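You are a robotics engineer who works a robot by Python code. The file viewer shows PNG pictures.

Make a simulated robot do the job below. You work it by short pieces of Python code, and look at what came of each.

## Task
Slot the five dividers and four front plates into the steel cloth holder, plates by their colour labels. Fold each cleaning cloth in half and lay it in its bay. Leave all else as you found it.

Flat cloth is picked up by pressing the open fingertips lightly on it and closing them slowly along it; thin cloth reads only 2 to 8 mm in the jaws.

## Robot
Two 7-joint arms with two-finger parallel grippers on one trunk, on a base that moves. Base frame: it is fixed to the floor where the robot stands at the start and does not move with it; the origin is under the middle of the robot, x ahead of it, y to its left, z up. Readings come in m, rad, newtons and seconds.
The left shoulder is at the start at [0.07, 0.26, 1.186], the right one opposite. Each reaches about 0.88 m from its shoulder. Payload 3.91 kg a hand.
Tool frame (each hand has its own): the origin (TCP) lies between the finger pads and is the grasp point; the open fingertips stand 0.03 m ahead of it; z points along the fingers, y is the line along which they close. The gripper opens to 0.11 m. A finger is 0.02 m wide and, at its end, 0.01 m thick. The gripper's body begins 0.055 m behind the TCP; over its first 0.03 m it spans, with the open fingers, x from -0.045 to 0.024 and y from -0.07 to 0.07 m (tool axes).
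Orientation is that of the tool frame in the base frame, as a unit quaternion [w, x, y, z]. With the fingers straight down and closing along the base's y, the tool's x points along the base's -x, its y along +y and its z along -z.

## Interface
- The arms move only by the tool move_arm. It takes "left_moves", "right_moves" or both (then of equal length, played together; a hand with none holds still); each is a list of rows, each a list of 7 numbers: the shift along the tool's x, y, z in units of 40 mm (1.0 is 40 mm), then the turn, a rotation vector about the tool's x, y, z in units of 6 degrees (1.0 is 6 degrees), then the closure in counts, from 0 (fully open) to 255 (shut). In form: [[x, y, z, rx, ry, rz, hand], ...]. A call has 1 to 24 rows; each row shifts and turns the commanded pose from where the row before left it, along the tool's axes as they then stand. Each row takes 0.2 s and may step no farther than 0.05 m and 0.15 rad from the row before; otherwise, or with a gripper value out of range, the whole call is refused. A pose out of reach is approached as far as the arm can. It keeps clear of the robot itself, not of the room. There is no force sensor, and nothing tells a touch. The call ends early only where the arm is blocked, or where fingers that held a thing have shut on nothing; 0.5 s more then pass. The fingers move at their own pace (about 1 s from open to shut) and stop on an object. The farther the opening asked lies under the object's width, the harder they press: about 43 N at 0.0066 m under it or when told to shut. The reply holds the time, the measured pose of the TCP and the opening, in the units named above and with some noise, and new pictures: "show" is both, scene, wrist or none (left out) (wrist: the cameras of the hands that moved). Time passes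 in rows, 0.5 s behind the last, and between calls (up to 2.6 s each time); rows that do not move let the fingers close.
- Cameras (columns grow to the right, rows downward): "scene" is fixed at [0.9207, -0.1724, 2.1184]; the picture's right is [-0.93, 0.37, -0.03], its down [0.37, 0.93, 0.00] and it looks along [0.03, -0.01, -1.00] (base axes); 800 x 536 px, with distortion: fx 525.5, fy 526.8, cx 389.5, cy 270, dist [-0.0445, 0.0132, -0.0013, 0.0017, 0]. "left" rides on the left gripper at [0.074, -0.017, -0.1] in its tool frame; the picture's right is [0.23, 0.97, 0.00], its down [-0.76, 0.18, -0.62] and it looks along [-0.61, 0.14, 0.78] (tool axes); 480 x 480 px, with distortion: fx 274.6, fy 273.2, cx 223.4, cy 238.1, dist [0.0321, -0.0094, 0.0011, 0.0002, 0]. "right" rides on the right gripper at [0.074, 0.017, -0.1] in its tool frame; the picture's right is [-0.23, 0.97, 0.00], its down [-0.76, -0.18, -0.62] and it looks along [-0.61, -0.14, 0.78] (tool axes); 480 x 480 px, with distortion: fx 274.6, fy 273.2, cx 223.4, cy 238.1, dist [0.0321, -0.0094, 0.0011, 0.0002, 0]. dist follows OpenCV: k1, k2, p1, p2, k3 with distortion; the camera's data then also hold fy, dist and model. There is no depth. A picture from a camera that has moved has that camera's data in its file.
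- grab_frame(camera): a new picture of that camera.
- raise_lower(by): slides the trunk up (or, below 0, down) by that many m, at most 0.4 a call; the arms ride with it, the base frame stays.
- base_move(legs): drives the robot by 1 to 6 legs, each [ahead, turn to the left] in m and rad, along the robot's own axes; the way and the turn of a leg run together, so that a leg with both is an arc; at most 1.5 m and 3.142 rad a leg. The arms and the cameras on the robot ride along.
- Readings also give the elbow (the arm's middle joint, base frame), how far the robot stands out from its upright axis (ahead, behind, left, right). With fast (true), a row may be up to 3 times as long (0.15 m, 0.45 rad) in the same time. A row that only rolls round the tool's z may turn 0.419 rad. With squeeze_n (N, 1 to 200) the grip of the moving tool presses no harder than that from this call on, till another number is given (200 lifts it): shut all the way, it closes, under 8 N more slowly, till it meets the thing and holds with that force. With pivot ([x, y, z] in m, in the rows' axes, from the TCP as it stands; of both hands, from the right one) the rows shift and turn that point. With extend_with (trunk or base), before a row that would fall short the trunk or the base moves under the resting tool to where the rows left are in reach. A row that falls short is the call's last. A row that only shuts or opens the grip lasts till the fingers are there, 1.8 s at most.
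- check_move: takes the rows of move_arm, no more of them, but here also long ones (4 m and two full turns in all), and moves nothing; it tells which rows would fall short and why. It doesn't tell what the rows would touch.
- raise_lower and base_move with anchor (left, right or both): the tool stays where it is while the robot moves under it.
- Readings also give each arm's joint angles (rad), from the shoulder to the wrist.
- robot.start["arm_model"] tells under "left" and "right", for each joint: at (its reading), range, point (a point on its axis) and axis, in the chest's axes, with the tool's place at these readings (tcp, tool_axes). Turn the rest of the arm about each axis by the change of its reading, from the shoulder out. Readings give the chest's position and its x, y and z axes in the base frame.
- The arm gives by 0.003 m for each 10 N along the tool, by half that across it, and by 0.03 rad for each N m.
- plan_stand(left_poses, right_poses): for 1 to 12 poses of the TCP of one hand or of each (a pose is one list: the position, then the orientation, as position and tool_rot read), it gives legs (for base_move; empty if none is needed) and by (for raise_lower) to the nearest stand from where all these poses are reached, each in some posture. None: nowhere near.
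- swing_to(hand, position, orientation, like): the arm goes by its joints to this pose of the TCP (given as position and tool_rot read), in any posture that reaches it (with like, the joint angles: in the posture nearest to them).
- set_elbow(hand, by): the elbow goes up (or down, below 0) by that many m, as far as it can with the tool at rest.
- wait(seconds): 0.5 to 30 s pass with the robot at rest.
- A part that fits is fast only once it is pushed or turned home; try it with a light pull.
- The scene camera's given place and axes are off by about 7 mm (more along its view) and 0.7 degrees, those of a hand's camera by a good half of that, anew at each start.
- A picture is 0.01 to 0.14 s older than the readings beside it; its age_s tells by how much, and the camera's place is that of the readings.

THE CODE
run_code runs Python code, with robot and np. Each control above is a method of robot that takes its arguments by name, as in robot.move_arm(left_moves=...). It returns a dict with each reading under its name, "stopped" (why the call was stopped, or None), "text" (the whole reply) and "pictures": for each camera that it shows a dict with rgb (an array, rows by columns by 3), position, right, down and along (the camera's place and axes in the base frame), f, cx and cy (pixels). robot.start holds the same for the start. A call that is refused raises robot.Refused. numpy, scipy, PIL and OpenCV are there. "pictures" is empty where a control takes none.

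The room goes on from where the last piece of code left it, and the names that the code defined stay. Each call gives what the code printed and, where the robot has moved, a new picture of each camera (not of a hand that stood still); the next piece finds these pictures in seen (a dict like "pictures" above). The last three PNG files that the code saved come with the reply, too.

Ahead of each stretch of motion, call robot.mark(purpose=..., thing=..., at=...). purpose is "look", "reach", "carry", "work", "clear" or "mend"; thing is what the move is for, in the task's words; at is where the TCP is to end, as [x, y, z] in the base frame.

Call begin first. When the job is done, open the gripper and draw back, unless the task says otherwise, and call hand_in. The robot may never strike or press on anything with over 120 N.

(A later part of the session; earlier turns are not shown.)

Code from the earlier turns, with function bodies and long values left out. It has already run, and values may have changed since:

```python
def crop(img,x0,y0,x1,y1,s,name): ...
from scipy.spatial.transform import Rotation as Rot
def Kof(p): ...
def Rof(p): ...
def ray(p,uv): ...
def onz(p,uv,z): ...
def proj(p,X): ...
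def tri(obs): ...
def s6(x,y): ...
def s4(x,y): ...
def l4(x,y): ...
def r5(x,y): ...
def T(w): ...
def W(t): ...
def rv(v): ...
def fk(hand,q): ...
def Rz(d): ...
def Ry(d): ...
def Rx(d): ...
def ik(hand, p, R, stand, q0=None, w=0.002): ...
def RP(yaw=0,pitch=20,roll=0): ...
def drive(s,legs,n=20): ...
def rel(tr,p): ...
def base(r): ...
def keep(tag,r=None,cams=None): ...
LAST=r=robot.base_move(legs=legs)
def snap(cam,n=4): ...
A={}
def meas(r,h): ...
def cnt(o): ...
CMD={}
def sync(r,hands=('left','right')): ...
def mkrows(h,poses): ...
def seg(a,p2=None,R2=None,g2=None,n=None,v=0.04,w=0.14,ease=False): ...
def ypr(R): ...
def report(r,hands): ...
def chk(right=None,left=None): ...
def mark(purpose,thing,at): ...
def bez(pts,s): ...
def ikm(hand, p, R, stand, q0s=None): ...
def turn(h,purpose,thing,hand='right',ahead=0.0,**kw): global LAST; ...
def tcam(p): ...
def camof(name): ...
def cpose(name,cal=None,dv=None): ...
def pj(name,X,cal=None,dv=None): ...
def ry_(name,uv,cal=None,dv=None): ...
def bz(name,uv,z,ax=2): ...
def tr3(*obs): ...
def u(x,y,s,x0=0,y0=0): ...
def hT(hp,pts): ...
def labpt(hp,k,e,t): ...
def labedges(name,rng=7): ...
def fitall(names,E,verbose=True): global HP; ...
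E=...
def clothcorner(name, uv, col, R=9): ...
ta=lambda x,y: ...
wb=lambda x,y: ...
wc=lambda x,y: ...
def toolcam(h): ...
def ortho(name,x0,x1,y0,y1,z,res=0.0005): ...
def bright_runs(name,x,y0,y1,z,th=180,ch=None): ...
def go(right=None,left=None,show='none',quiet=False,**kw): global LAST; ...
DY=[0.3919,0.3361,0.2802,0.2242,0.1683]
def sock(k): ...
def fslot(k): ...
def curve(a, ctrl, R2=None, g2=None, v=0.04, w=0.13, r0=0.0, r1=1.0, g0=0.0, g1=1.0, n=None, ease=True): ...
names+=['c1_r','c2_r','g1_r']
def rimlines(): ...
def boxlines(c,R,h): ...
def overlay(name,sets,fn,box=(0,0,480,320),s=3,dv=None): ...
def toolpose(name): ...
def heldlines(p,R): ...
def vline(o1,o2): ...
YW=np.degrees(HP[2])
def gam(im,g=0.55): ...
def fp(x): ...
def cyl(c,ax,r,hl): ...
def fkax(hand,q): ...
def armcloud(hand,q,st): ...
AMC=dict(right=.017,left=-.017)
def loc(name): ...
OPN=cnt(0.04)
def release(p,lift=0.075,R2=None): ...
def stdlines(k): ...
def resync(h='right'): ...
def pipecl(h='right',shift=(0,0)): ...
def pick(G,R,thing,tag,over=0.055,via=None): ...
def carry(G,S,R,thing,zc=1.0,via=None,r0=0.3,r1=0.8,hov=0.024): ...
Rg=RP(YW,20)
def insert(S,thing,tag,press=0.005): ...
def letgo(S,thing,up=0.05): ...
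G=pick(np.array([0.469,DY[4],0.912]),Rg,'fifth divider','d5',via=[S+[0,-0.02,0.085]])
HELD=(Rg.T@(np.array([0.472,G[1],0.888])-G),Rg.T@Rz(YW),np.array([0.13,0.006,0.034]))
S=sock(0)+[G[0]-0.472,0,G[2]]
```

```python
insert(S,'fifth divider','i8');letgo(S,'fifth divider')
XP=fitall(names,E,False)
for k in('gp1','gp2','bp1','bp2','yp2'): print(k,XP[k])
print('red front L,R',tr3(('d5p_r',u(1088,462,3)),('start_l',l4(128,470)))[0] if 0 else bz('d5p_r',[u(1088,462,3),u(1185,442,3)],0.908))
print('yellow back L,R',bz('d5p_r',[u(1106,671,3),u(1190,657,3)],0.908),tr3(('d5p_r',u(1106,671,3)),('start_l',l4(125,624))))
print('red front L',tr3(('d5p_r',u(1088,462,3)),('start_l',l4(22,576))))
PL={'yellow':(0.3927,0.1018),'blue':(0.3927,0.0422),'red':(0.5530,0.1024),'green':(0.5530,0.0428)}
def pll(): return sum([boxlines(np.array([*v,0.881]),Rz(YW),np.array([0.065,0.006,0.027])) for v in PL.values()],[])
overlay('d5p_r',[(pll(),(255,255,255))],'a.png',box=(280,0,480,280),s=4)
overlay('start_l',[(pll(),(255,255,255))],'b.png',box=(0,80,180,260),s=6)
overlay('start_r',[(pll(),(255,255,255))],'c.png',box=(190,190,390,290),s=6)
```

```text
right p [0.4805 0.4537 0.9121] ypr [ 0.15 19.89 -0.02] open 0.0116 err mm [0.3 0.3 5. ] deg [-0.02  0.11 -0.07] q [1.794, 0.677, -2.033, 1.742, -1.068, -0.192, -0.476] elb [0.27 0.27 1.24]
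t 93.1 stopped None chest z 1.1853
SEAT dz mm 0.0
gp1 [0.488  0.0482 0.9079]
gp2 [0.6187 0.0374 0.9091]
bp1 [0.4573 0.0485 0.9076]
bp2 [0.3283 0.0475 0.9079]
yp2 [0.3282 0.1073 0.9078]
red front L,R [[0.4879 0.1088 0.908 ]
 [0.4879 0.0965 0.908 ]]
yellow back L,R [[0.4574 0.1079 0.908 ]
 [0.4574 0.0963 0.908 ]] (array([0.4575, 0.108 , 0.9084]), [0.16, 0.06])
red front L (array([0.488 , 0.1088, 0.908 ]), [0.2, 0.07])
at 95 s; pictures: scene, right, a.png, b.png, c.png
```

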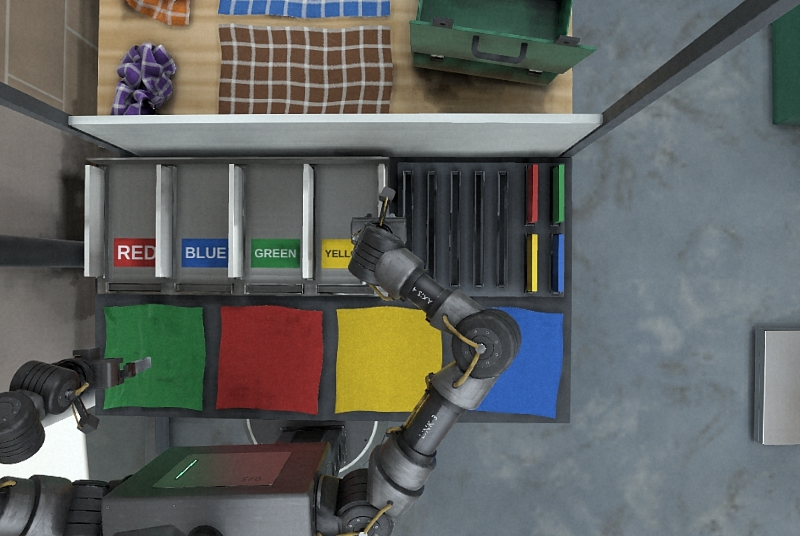

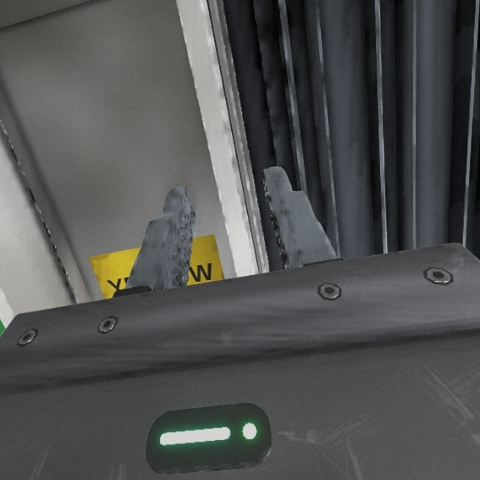

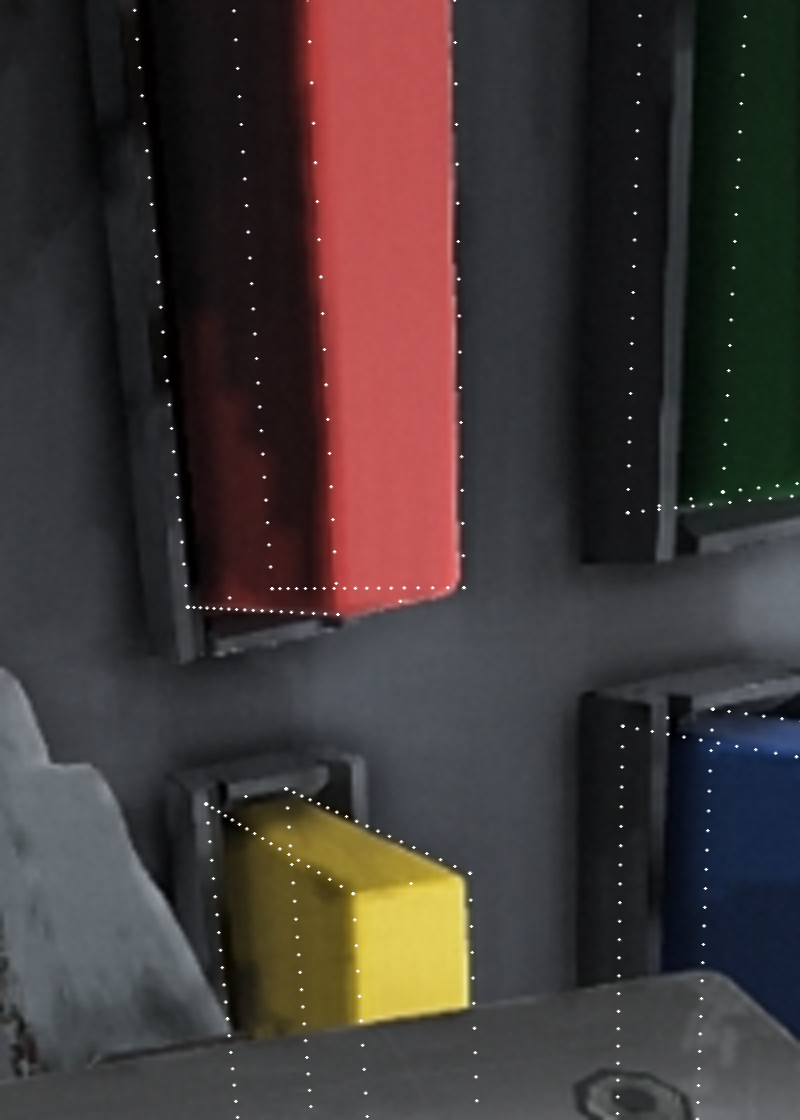

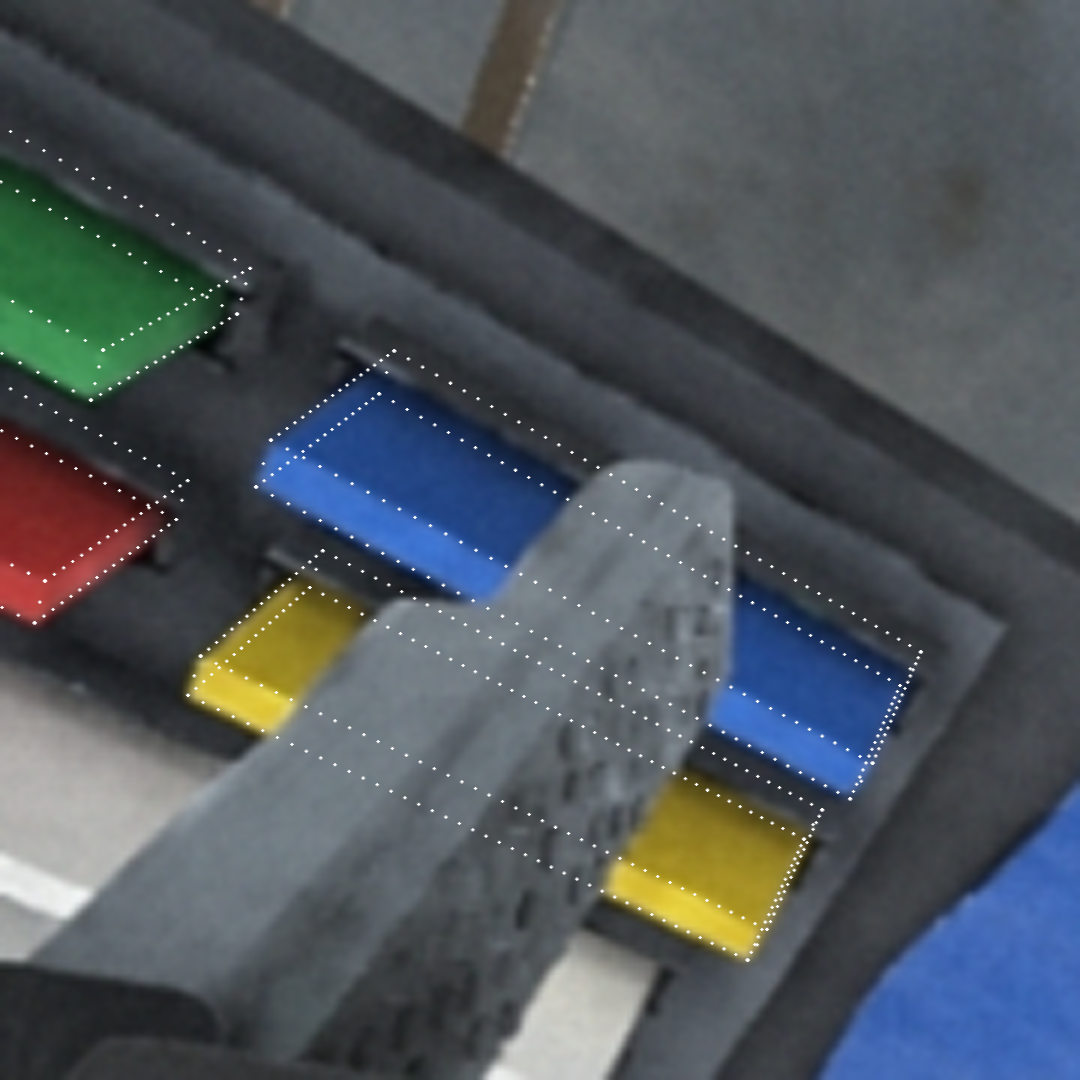

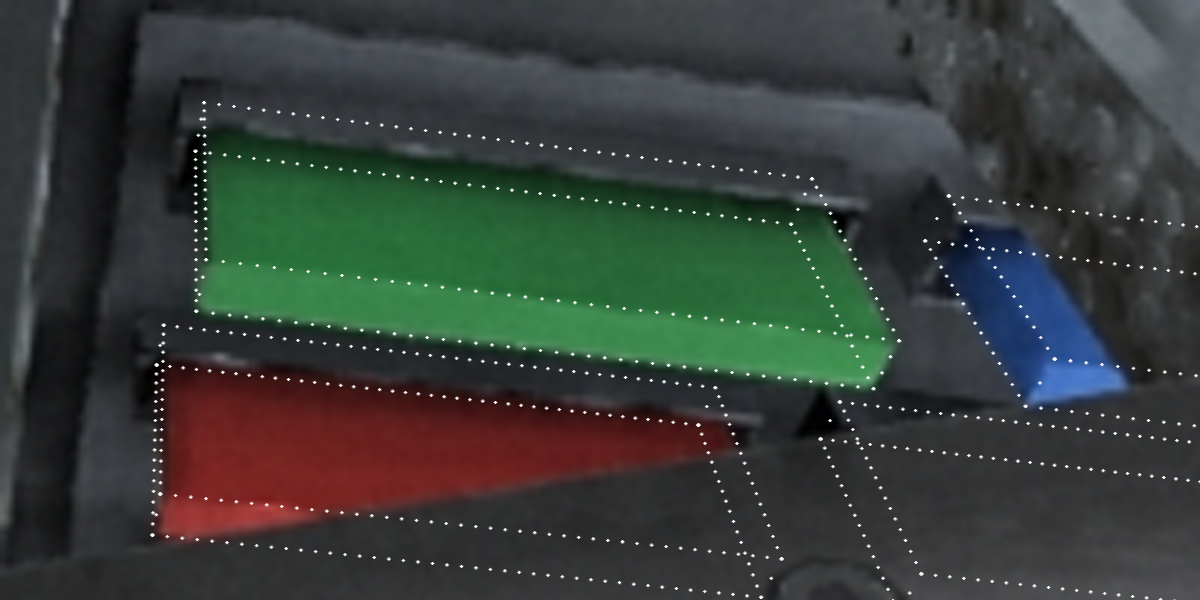

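```python
BAY={'yellow':0,'green':1,'blue':2,'red':3}
OBS={'div%d'%k:(sock(k)+[0,0,0.888],np.array([0.13,0.006,0.034])) for k in range(5)}
OBS.update({c:(np.array([*v,0.881]),np.array([0.065,0.006,0.027])) for c,v in PL.items()})
OBS['backwall']=(np.array([0.628,0.80,0.885]),np.array([0.003,0.37,0.032]));OBS['board']=(np.array([0.655,0.58,1.0]),np.array([0.015,0.6,0.15]))
def boxdist(P,skip=()):
    best=(9,None)
    for k,(c,h) in OBS.items():
        if k in skip: continue
        q=np.abs(P-c)-h;d=(np.linalg.norm(np.maximum(q,0),axis=1)+np.minimum(q.max(1),0)).min()
        if d<best[0]: best=(round(float(d),4),k)
    return best
def dense(Ls,step=0.006): return np.concatenate([l[0]+np.linspace(0,1,max(2,int(np.linalg.norm(l[1]-l[0])/step)+1))[:,None]*(l[1]-l[0]) for l in Ls])
def handpts(h,op):
    Ls=boxlines(np.array([0,0,-0.08]),np.eye(3),np.array([.024,.061,.025]))+boxlines(np.array([-.034,0,-0.09]),np.eye(3),np.array([.011,.016,.022]))+boxlines(np.array([.078,AMC[h],-0.105]),np.eye(3),np.array([.02,.018,.02]))
    for s in(-1,1):
        Ls+=boxlines(np.array([0,s*(op/2+.005),0.019]),np.eye(3),np.array([.01,.005,.011]))+boxlines(np.array([0,s*(op/2+.008),-0.0235]),np.eye(3),np.array([.011,.008,.0315]))
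    return dense(Ls)
def pathclear(a,h='right',held=None,skip=(),op=None):
    out=[];prev=CMD[h]
    for b_ in a:
        for p,R,g in seg(prev,b_[0],b_[1],b_[2],n=3):
            P=handpts(h,op if op is not None else 0.11*(1-g/255))
            if held is not None: P=np.r_[P,dense(boxlines(*held))]
            out.append(boxdist(p+P@R.T,skip)+(p.round(3).tolist(),))
        prev=b_
    return min(out)
def platepick(col,dx,pit,via=None):
    global HELD,G,S,RS
    Rg=RP(YW,pit);c=np.array([*PL[col],0.881])
    G=pick(np.array([c[0]+dx,c[1],0.906]),Rg,col+' front plate','p'+col,over=0.05,via=via)
    c[1]=G[1];HELD=(Rg.T@(c-G),Rg.T@Rz(YW),np.array([0.065,0.006,0.027]))
    RS=Rz(90)@Rg;S=fslot(BAY[col])+[0,0,0.881]-RS@HELD[0];del OBS[col]
def platepath(S,RS,via,r0=0.25,r1=0.8,zc=1.0):
    a=seg(CMD['right'],G+[0,0,0.035],n=2)
    a+=curve(a[-1],[np.r_[G[:2],zc+0.03]]+via+[np.r_[S[0]-0.01,S[1],zc],S+[0,0,0.036]],RS,r0=r0,r1=r1)
    a+=seg(a[-1],S+[0,0,0.024],n=1);return a
platepick('yellow',-0.003,20,via=[S+[0,-0.02,0.085]])
a=platepath(S,RS,[(0.27,0.33,1.0)],r0=0.15,r1=0.85,zc=0.98)
print(len(a),pathclear(a+[[S,RS,255.]],held=HELD,op=0.012));chk(right=a[::-2][::-1]+[[S,RS,255.]])
```

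```text
right p [0.3901 0.1015 0.906 ] ypr [ 0.15 19.89 -0.02] open 0.0396 err mm [ 0.4 -0.3  0. ] deg [-0.02  0.11 -0.07] q [1.916, 1.377, -2.128, 1.468, -1.018, 0.035, -1.41] elb [0.07 0.11 1.2 ]
t 97.8 stopped None chest z 1.1848
right p [0.3901 0.1015 0.9058] ypr [ 0.15 19.89 -0.02] open 0.0112 err mm [ 0.4 -0.3 -0.2] deg [-0.02  0.11 -0.07] q [1.916, 1.377, -2.128, 1.468, -1.018, 0.035, -1.41] elb [0.07 0.11 1.2 ]
t 98.5 stopped None chest z 1.1848
23 (0.013, 'div0', [0.315, 0.389, 0.985])
every row is in reach
at 99 s; pictures: scene, right
```

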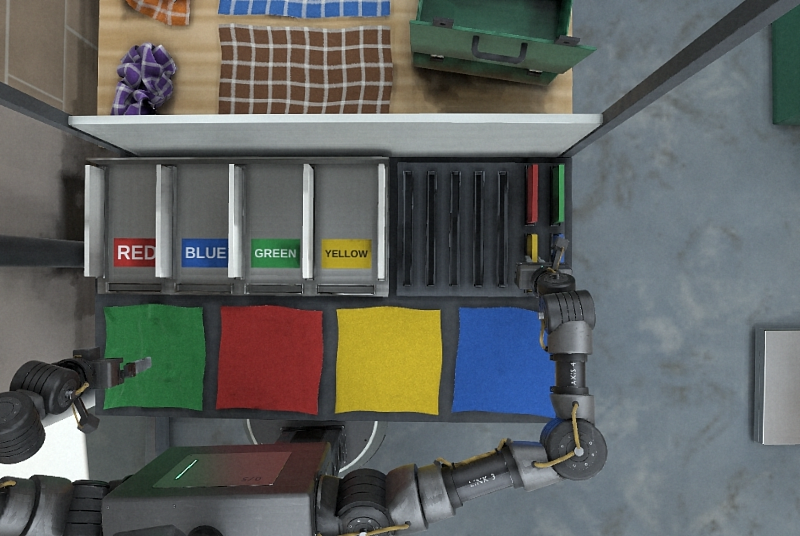

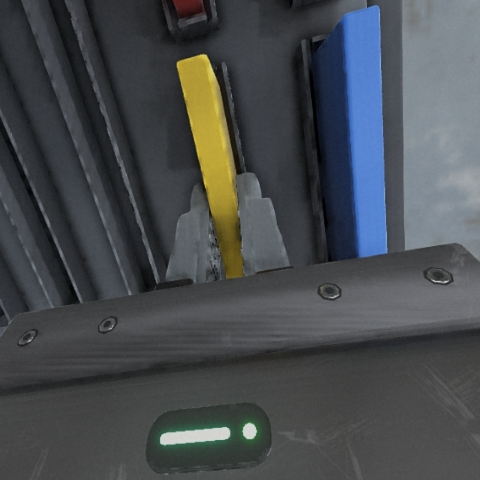

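```python
a=platepath(S,RS,[(0.25,0.33,1.01)],r0=0.15,r1=0.85,zc=0.99)
print(len(a),pathclear(a+[[S,RS,255.]],held=HELD,op=0.012))
mark('carry','yellow front plate',S)
r=go(right=a)
A['o6_r']=snap('right',3);print(loc('o6_r'))
overlay('o6_r',[(rimlines(),(255,0,255)),(heldlines(*toolpose('o6_r')),(0,255,255))],'a.png',dv=np.zeros(6))
```

```text
23 (0.0237, 'div0', [0.308, 0.39, 0.994])
right p [0.3258 0.5365 0.9303] ypr [90.34 20.03  0.04] open 0.0112 err mm [-0.6  0.1  0.5] deg [0.03 0.04 0.11] q [1.826, 0.794, -1.974, 2.142, -0.946, 0.098, -1.749] elb [0.24 0.23 1.25]
t 103.5 stopped None chest z 1.1848
(array([0.3257, 0.5361, 0.9296]), 44)
at 104 s; pictures: scene, right, a.png
```

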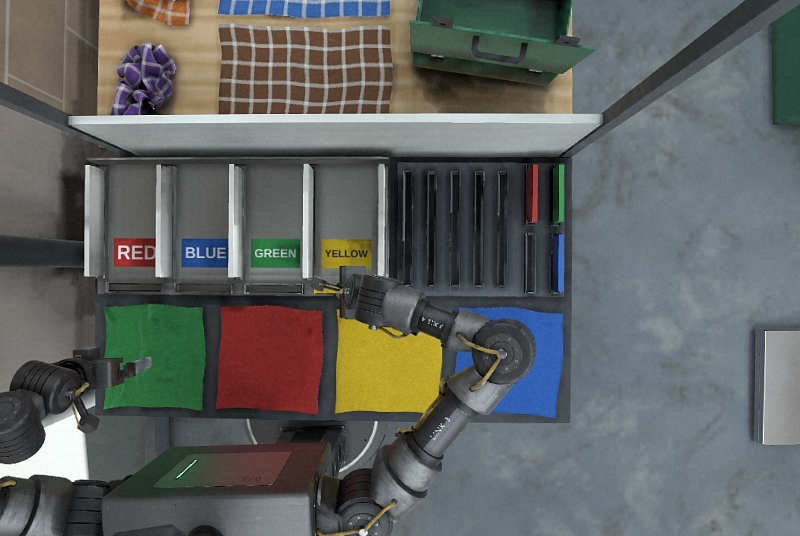

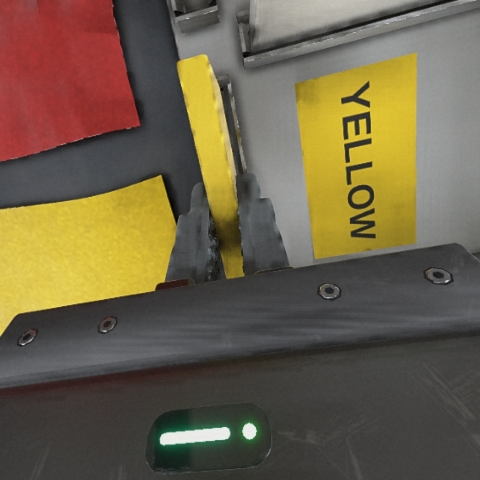

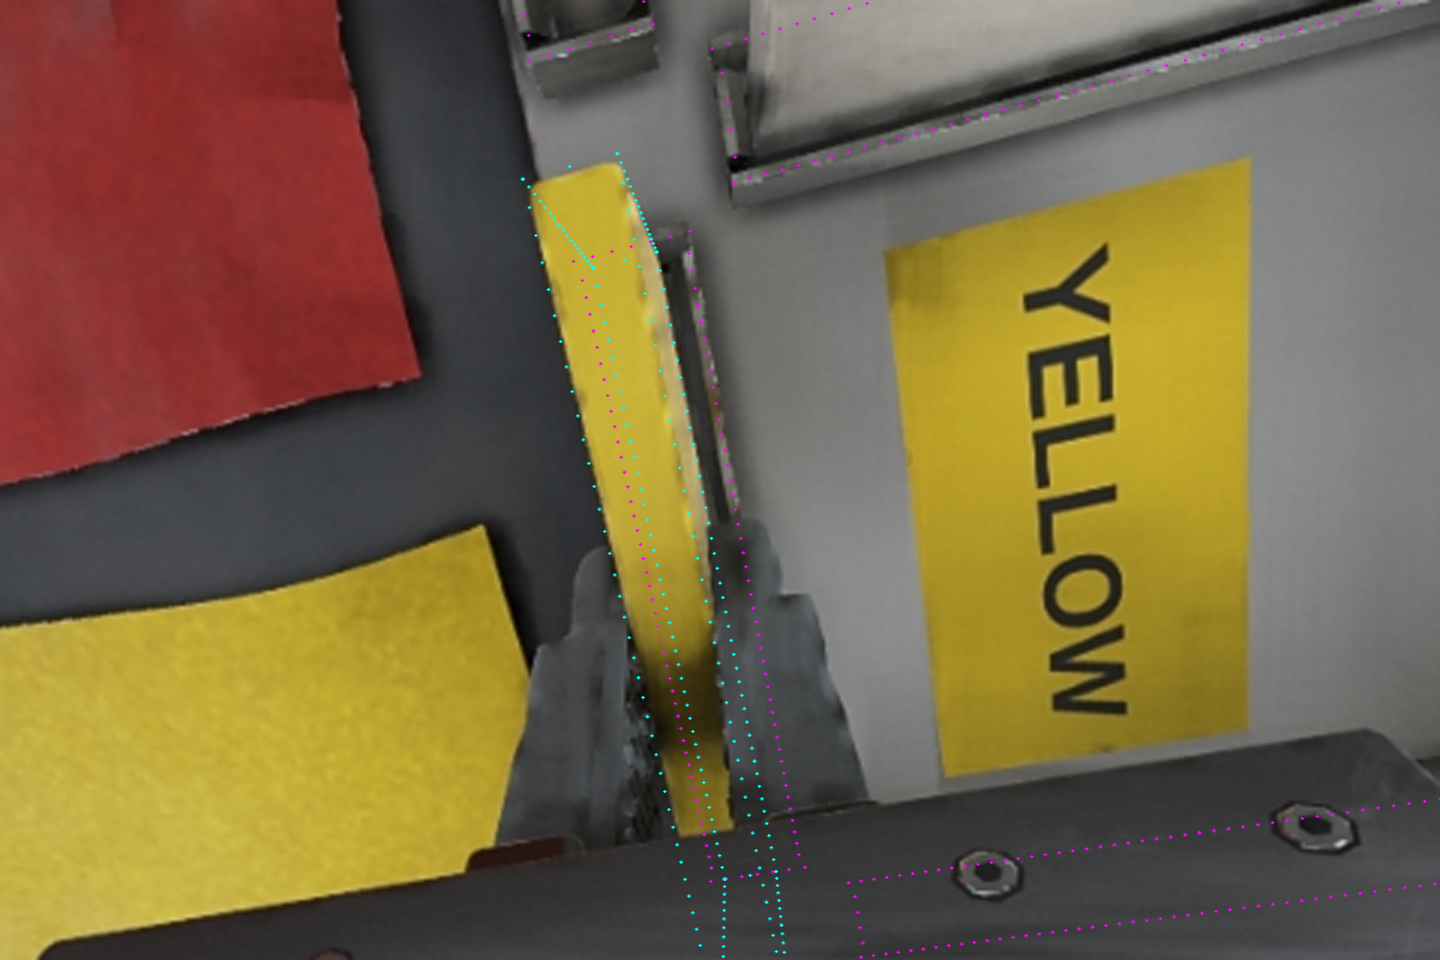

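```python
insert(S,'yellow front plate','i9');letgo(S,'yellow front plate',0.045)
OBS['f_yellow']=(fslot(0)+[0,0,0.881],np.array([0.006,0.065,0.027]))
def pick(G,R,thing,tag,over=0.055,via=None,dry=False,r0=0.1):
    p=CMD['right'][0];top=G+[0,0,over]
    a=curve(CMD['right'],(via or [])+[np.r_[G[:2],max(p[2],top[2]+0.025)],top],R,OPN,r0=r0,r1=0.87,g1=0.6)
    a+=seg(a[-1],G+[0,0,0.02],n=2);a+=seg(a[-1],G,n=1)
    cl=pathclear(a);print(len(a),cl)
    t=robot.check_move(right_moves=mkrows('right',a[::-2][::-1]))['text'];assert 'every row' in t,t
    assert cl[0]>0.008
    mark('reach',thing,G)
    go(right=a);A[tag+'p_r']=snap('right',2)
    r=go(right=seg(CMD['right'],g2=255.,n=1));A[tag+'g_r']=snap('right',2)
    assert 0.009<r['right_opening']<0.0135
    resync();return CMD['right'][0].copy()
platepick('blue',-0.003,20,via=[S+[-0.01,-0.01,0.10],(0.30,0.3,0.99)])
a=platepath(S,RS,[(0.24,0.33,1.01),(0.27,0.70,1.0)],r0=0.1,r1=0.7,zc=0.98)
print(len(a),pathclear(a+[[S,RS,255.]],held=HELD,op=0.012));chk(right=a[::-2][::-1]+[[S,RS,255.]])
overlay('pblueg_r',[(heldlines(*toolpose('pblueg_r')),(255,255,255))],'a.png',dv=np.zeros(6),s=2)
```

```text
right p [0.3262 0.5367 0.906 ] ypr [90.28 20.09 -0.18] open 0.0112 err mm [-0.1  0.3  5.2] deg [ 0.09 -0.18  0.05] q [1.765, 0.789, -1.986, 2.115, -0.92, 0.051, -1.791] elb [0.25 0.24 1.23]
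t 104.7 stopped None chest z 1.185
SEAT dz mm 0.2
21 (0.0139, 'blue', [0.39, 0.042, 0.906])
right p [0.3898 0.042  0.9059] ypr [ 0.47 19.9  -0.07] open 0.0402 err mm [ 0.1 -0.2 -0.1] deg [-0.07  0.1   0.24] q [1.864, 1.358, -2.103, 1.222, -1.011, 0.162, -1.606] elb [0.08 0.11 1.2 ]
t 111.1 stopped None chest z 1.1845
right p [0.3899 0.0421 0.9058] ypr [ 0.47 19.9  -0.07] open 0.0112 err mm [ 0.2 -0.1 -0.2] deg [-0.07  0.1   0.24] q [1.866, 1.36, -2.103, 1.222, -1.011, 0.162, -1.606] elb [0.08 0.11 1.2 ]
t 111.9 stopped None chest z 1.1845
26 (0.0253, 'div2', [0.323, 0.876, 0.947])
every row is in reach
at 112 s; pictures: scene, right, a.png
```

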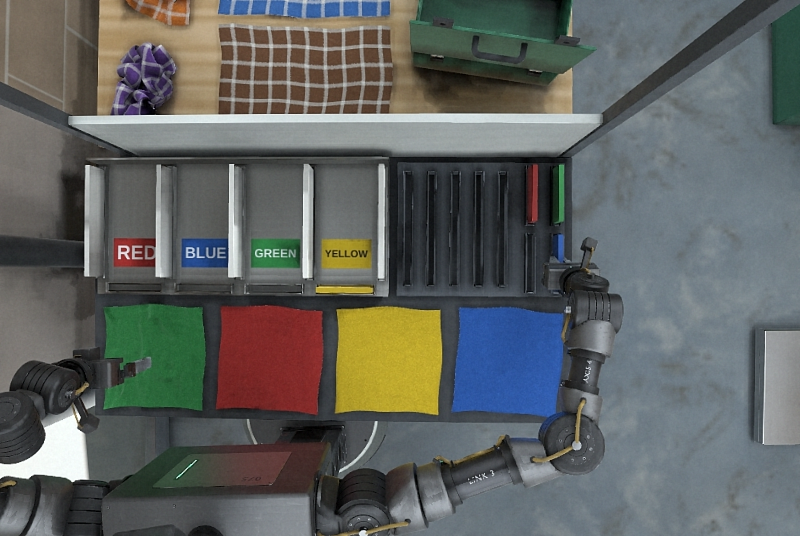

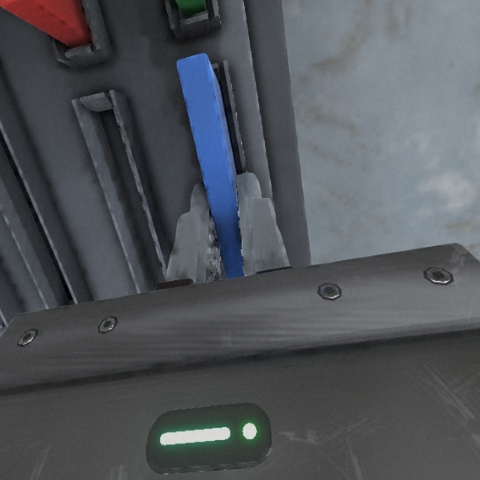

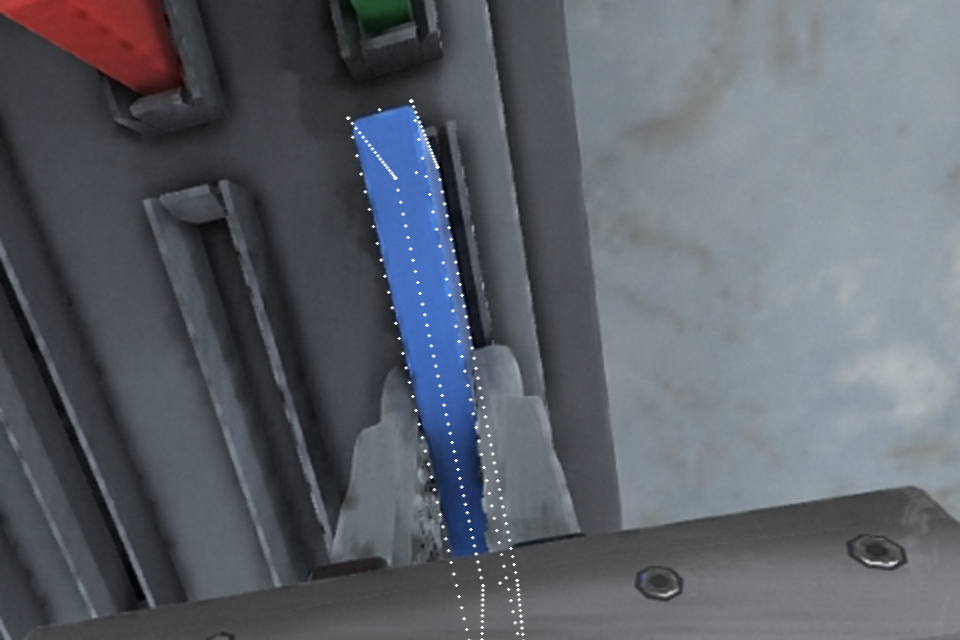

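```python
def platepath(S,RS,via,r0=0.25,r1=0.8,zc=1.0):
    a=seg(CMD['right'],G+[0,0,0.03],n=1)
    a+=curve(a[-1],[np.r_[G[:2],zc+0.03]]+via+[np.r_[S[0]-0.01,S[1],zc],S+[0,0,0.036]],RS,r0=r0,r1=r1)
    a+=seg(a[-1],S+[0,0,0.024],n=1);return a
a=platepath(S,RS,[(0.25,0.33,1.01),(0.28,0.70,1.0)],r0=0.1,r1=0.7,zc=0.98)
print(len(a),pathclear(a+[[S,RS,255.]],held=HELD,op=0.012))
mark('carry','blue front plate',S)
r=go(right=a[:-1] if len(a)==25 else a)
A['o7_r']=snap('right',3);print(loc('o7_r'))
overlay('o7_r',[(rimlines(),(255,0,255)),(heldlines(*toolpose('o7_r')),(0,255,255))],'a.png',dv=np.zeros(6),s=2)
```

```text
25 (0.0251, 'div0', [0.306, 0.398, 0.999])
right p [0.3272 0.8811 0.9434] ypr [89.82 20.32 -0.06] open 0.0112 err mm [2.2 0.3 1.6] deg [ 0.32 -0.06 -0.41] q [1.784, -0.113, -1.854, 1.571, -0.913, 0.136, -1.332] elb [0.31 0.56 1.25]
t 117.2 stopped None chest z 1.1845
(array([0.327 , 0.8813, 0.9429]), 44)
at 117 s; pictures: scene, right, a.png
```

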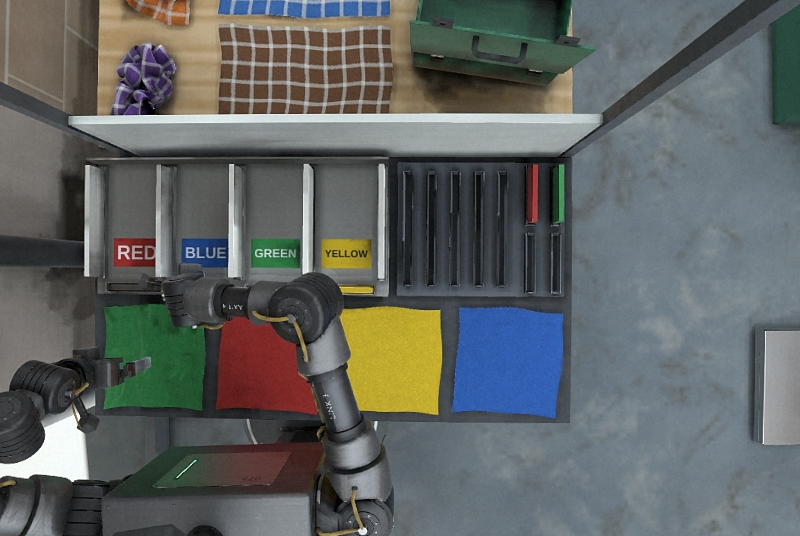

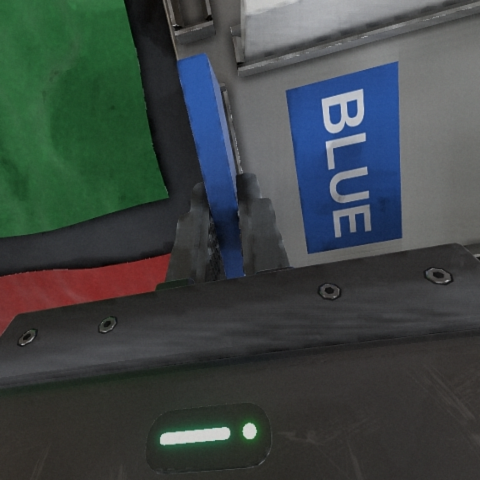

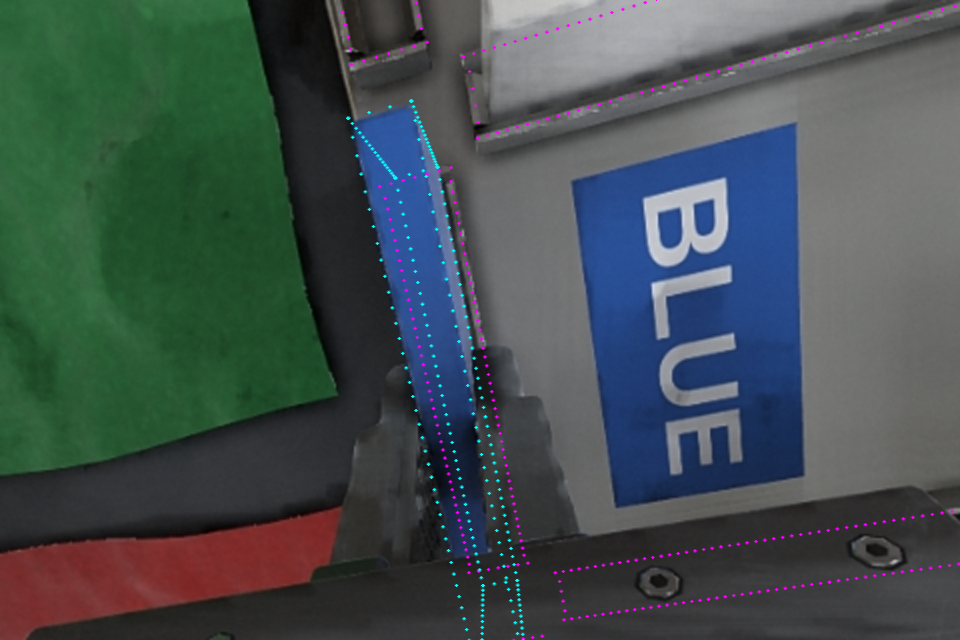

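```python
def insert(S,thing,tag,press=0.005,R=None):
    p,Rm=meas(LAST,'right');CMD['right'][0][:2]+=0.9*(p-CMD['right'][0])[:2];CMD['right'][0][2]+=0.5*(p-CMD['right'][0])[2]
    Rt=CMD['right'][1].copy();CMD['right'][1]=rv(0.6*Rot.from_matrix(Rm@Rt.T).as_rotvec())@Rt
    a=seg(CMD['right'],S+[0,0,0.018],Rt,v=0.012);a+=seg(a[-1],S-[0,0,press],n=3)
    r=go(right=a);p,R=meas(r,'right');A[tag+'_r']=snap('right',2)
    print('SEAT dz mm',round((p[2]-S[2])*1e3,1))
    assert abs(p[2]-S[2])<0.0013
    return p
def resync(h='right'):
    p,R=meas(LAST,h);CMD[h][0]=p
insert(S,'blue front plate','i10');letgo(S,'blue front plate',0.045)
OBS['f_blue']=(fslot(2)+[0,0,0.881],np.array([0.006,0.065,0.027]))
platepick('green',-0.023,28,via=[S+[0,-0.01,0.12],(0.36,0.4,1.0)])
a=platepath(S,RS,[(0.30,0.3,1.02),(0.27,0.55,1.0)],r0=0.15,r1=0.8,zc=0.98)
cl=pathclear(a+[[S,RS,255.]],held=HELD,op=0.012);print(len(a),cl);chk(right=a[::-2][::-1]+[[S,RS,255.]])
overlay('pgreeng_r',[(heldlines(*toolpose('pgreeng_r')),(255,255,255))],'a.png',dv=np.zeros(6),s=2)
```

```text
right p [0.3253 0.8807 0.9062] ypr [90.29 19.85 -0.23] open 0.0112 err mm [ 0.3 -0.1  5.4] deg [-0.15 -0.23  0.07] q [1.717, -0.129, -1.899, 1.546, -0.883, 0.087, -1.368] elb [0.31 0.57 1.23]
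t 118.6 stopped None chest z 1.1847
SEAT dz mm 0.4
26 (0.0139, 'green', [0.53, 0.043, 0.906])
right p [0.5322 0.0429 0.9084] ypr [ 0.57 28.23  0.03] open 0.0402 err mm [2.2 0.1 2.4] deg [ 0.03 -0.23  0.35] q [1.611, 0.948, -2.098, 0.569, -0.763, 0.503, -1.599] elb [0.21 0.19 1.18]
t 126.5 stopped None chest z 1.1846
right p [0.5317 0.0427 0.9082] ypr [ 0.22 28.09 -0.08] open 0.0112 err mm [ 1.7 -0.1  2.2] deg [-0.08 -0.09 -0.01] q [1.613, 0.949, -2.096, 0.576, -0.766, 0.494, -1.597] elb [0.21 0.19 1.18]
t 127.8 stopped None chest z 1.1846
23 (0.0092, 'f_yellow', [0.312, 0.649, 0.971])
every row is in reach
at 128 s; pictures: scene, right, a.png
```

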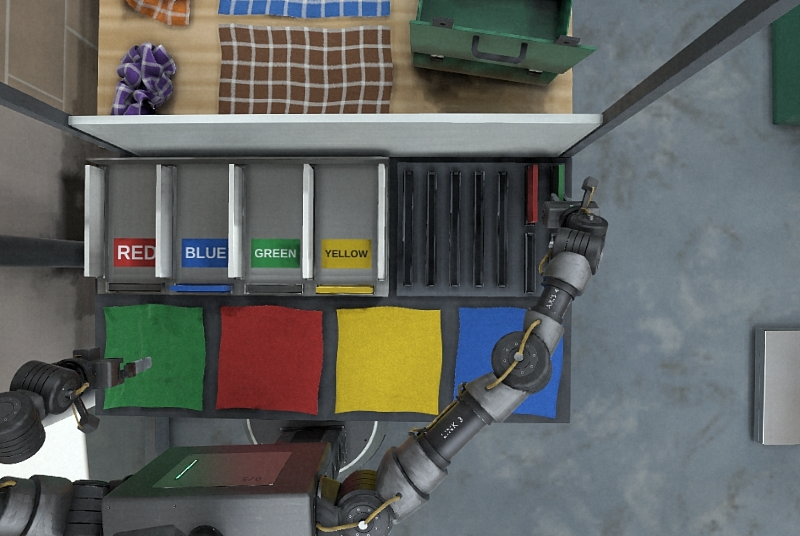

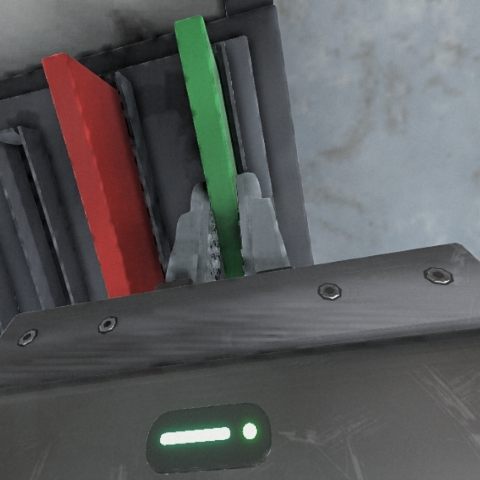

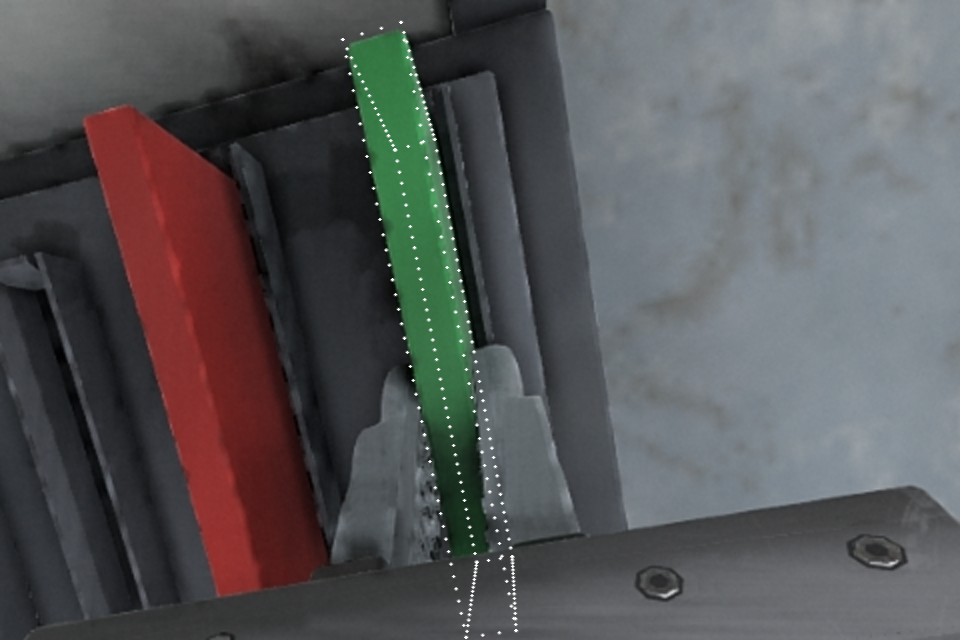

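```python
S=S+[0,0.0006,0]
a=platepath(S,RS,[(0.30,0.3,1.02),(0.26,0.60,1.01)],r0=0.15,r1=0.8,zc=1.0)
cl=pathclear(a+[[S,RS,255.]],held=HELD,op=0.012);print(len(a),cl);assert cl[0]>0.015
mark('carry','green front plate',S)
r=go(right=a[:24])
A['o8_r']=snap('right',3);print(loc('o8_r'),S)
overlay('o8_r',[(rimlines(),(255,0,255)),(heldlines(*toolpose('o8_r')),(0,255,255))],'a.png',dv=np.zeros(6),s=2)
```

```text
23 (0.0213, 'f_yellow', [0.311, 0.658, 0.981])
right p [0.3253 0.6913 0.9317] ypr [90.33 28.18 -0.09] open 0.0112 err mm [-0.4  0.7 -0.5] deg [ 0.18 -0.09  0.1 ] q [1.733, 0.473, -1.888, 2.053, -0.798, -0.007, -1.529] elb [0.3  0.34 1.23]
t 132.8 stopped None chest z 1.1849
(array([0.3251, 0.6909, 0.9309]), 36) [0.3257 0.6906 0.9082]
at 133 s; pictures: scene, right, a.png
```

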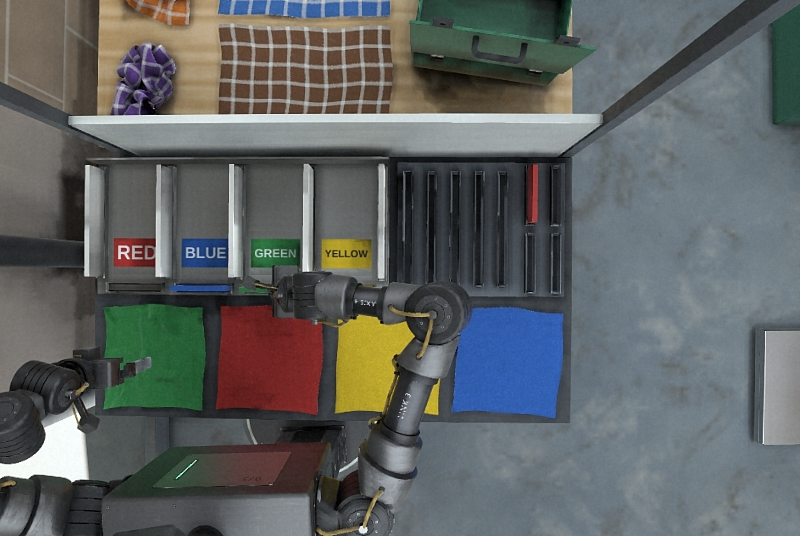

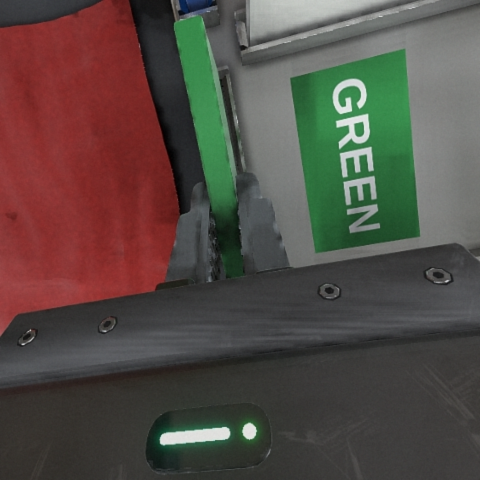

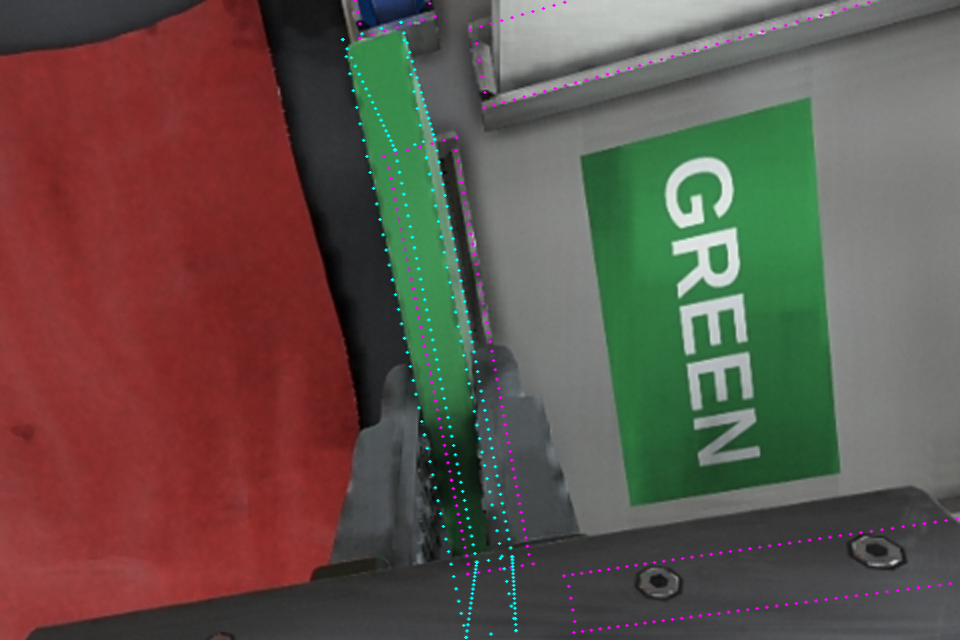

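```python
insert(S,'green front plate','i11');letgo(S,'green front plate',0.045)
OBS['f_green']=(fslot(1)+[0,0,0.881],np.array([0.006,0.065,0.027]))
platepick('red',-0.023,28,via=[S+[0,-0.01,0.12],(0.40,0.35,1.0)])
overlay('predg_r',[(heldlines(*toolpose('predg_r')),(255,255,255))],'a.png',dv=np.zeros(6),s=2)
A['cl_s']=snap('scene')
crop(A['cl_s']['rgb'],80,150,580,430,3,'b.png')
```

```text
right p [0.325  0.6913 0.9085] ypr [90.29 27.98 -0.24] open 0.0112 err mm [-0.7  0.7  5.3] deg [-0.02 -0.24  0.06] q [1.698, 0.463, -1.932, 2.032, -0.759, -0.04, -1.562] elb [0.31 0.34 1.22]
t 134.0 stopped None chest z 1.1844
SEAT dz mm 0.3
21 (0.0139, 'red', [0.53, 0.102, 0.906])
right p [0.5295 0.1026 0.9075] ypr [ 0.44 28.02 -0.23] open 0.0402 err mm [-0.5  0.2  1.5] deg [-0.23 -0.02  0.21] q [1.682, 1.051, -2.037, 0.97, -0.791, 0.223, -1.457] elb [0.18 0.17 1.2 ]
t 140.3 stopped None chest z 1.1852
right p [0.5305 0.1026 0.9077] ypr [ 0.44 28.02 -0.23] open 0.0112 err mm [0.5 0.2 1.7] deg [-0.23 -0.02  0.21] q [1.682, 1.047, -2.037, 0.965, -0.791, 0.225, -1.457] elb [0.18 0.17 1.2 ]
t 141.1 stopped None chest z 1.1852
at 141 s; pictures: scene, right, a.png, b.png
```

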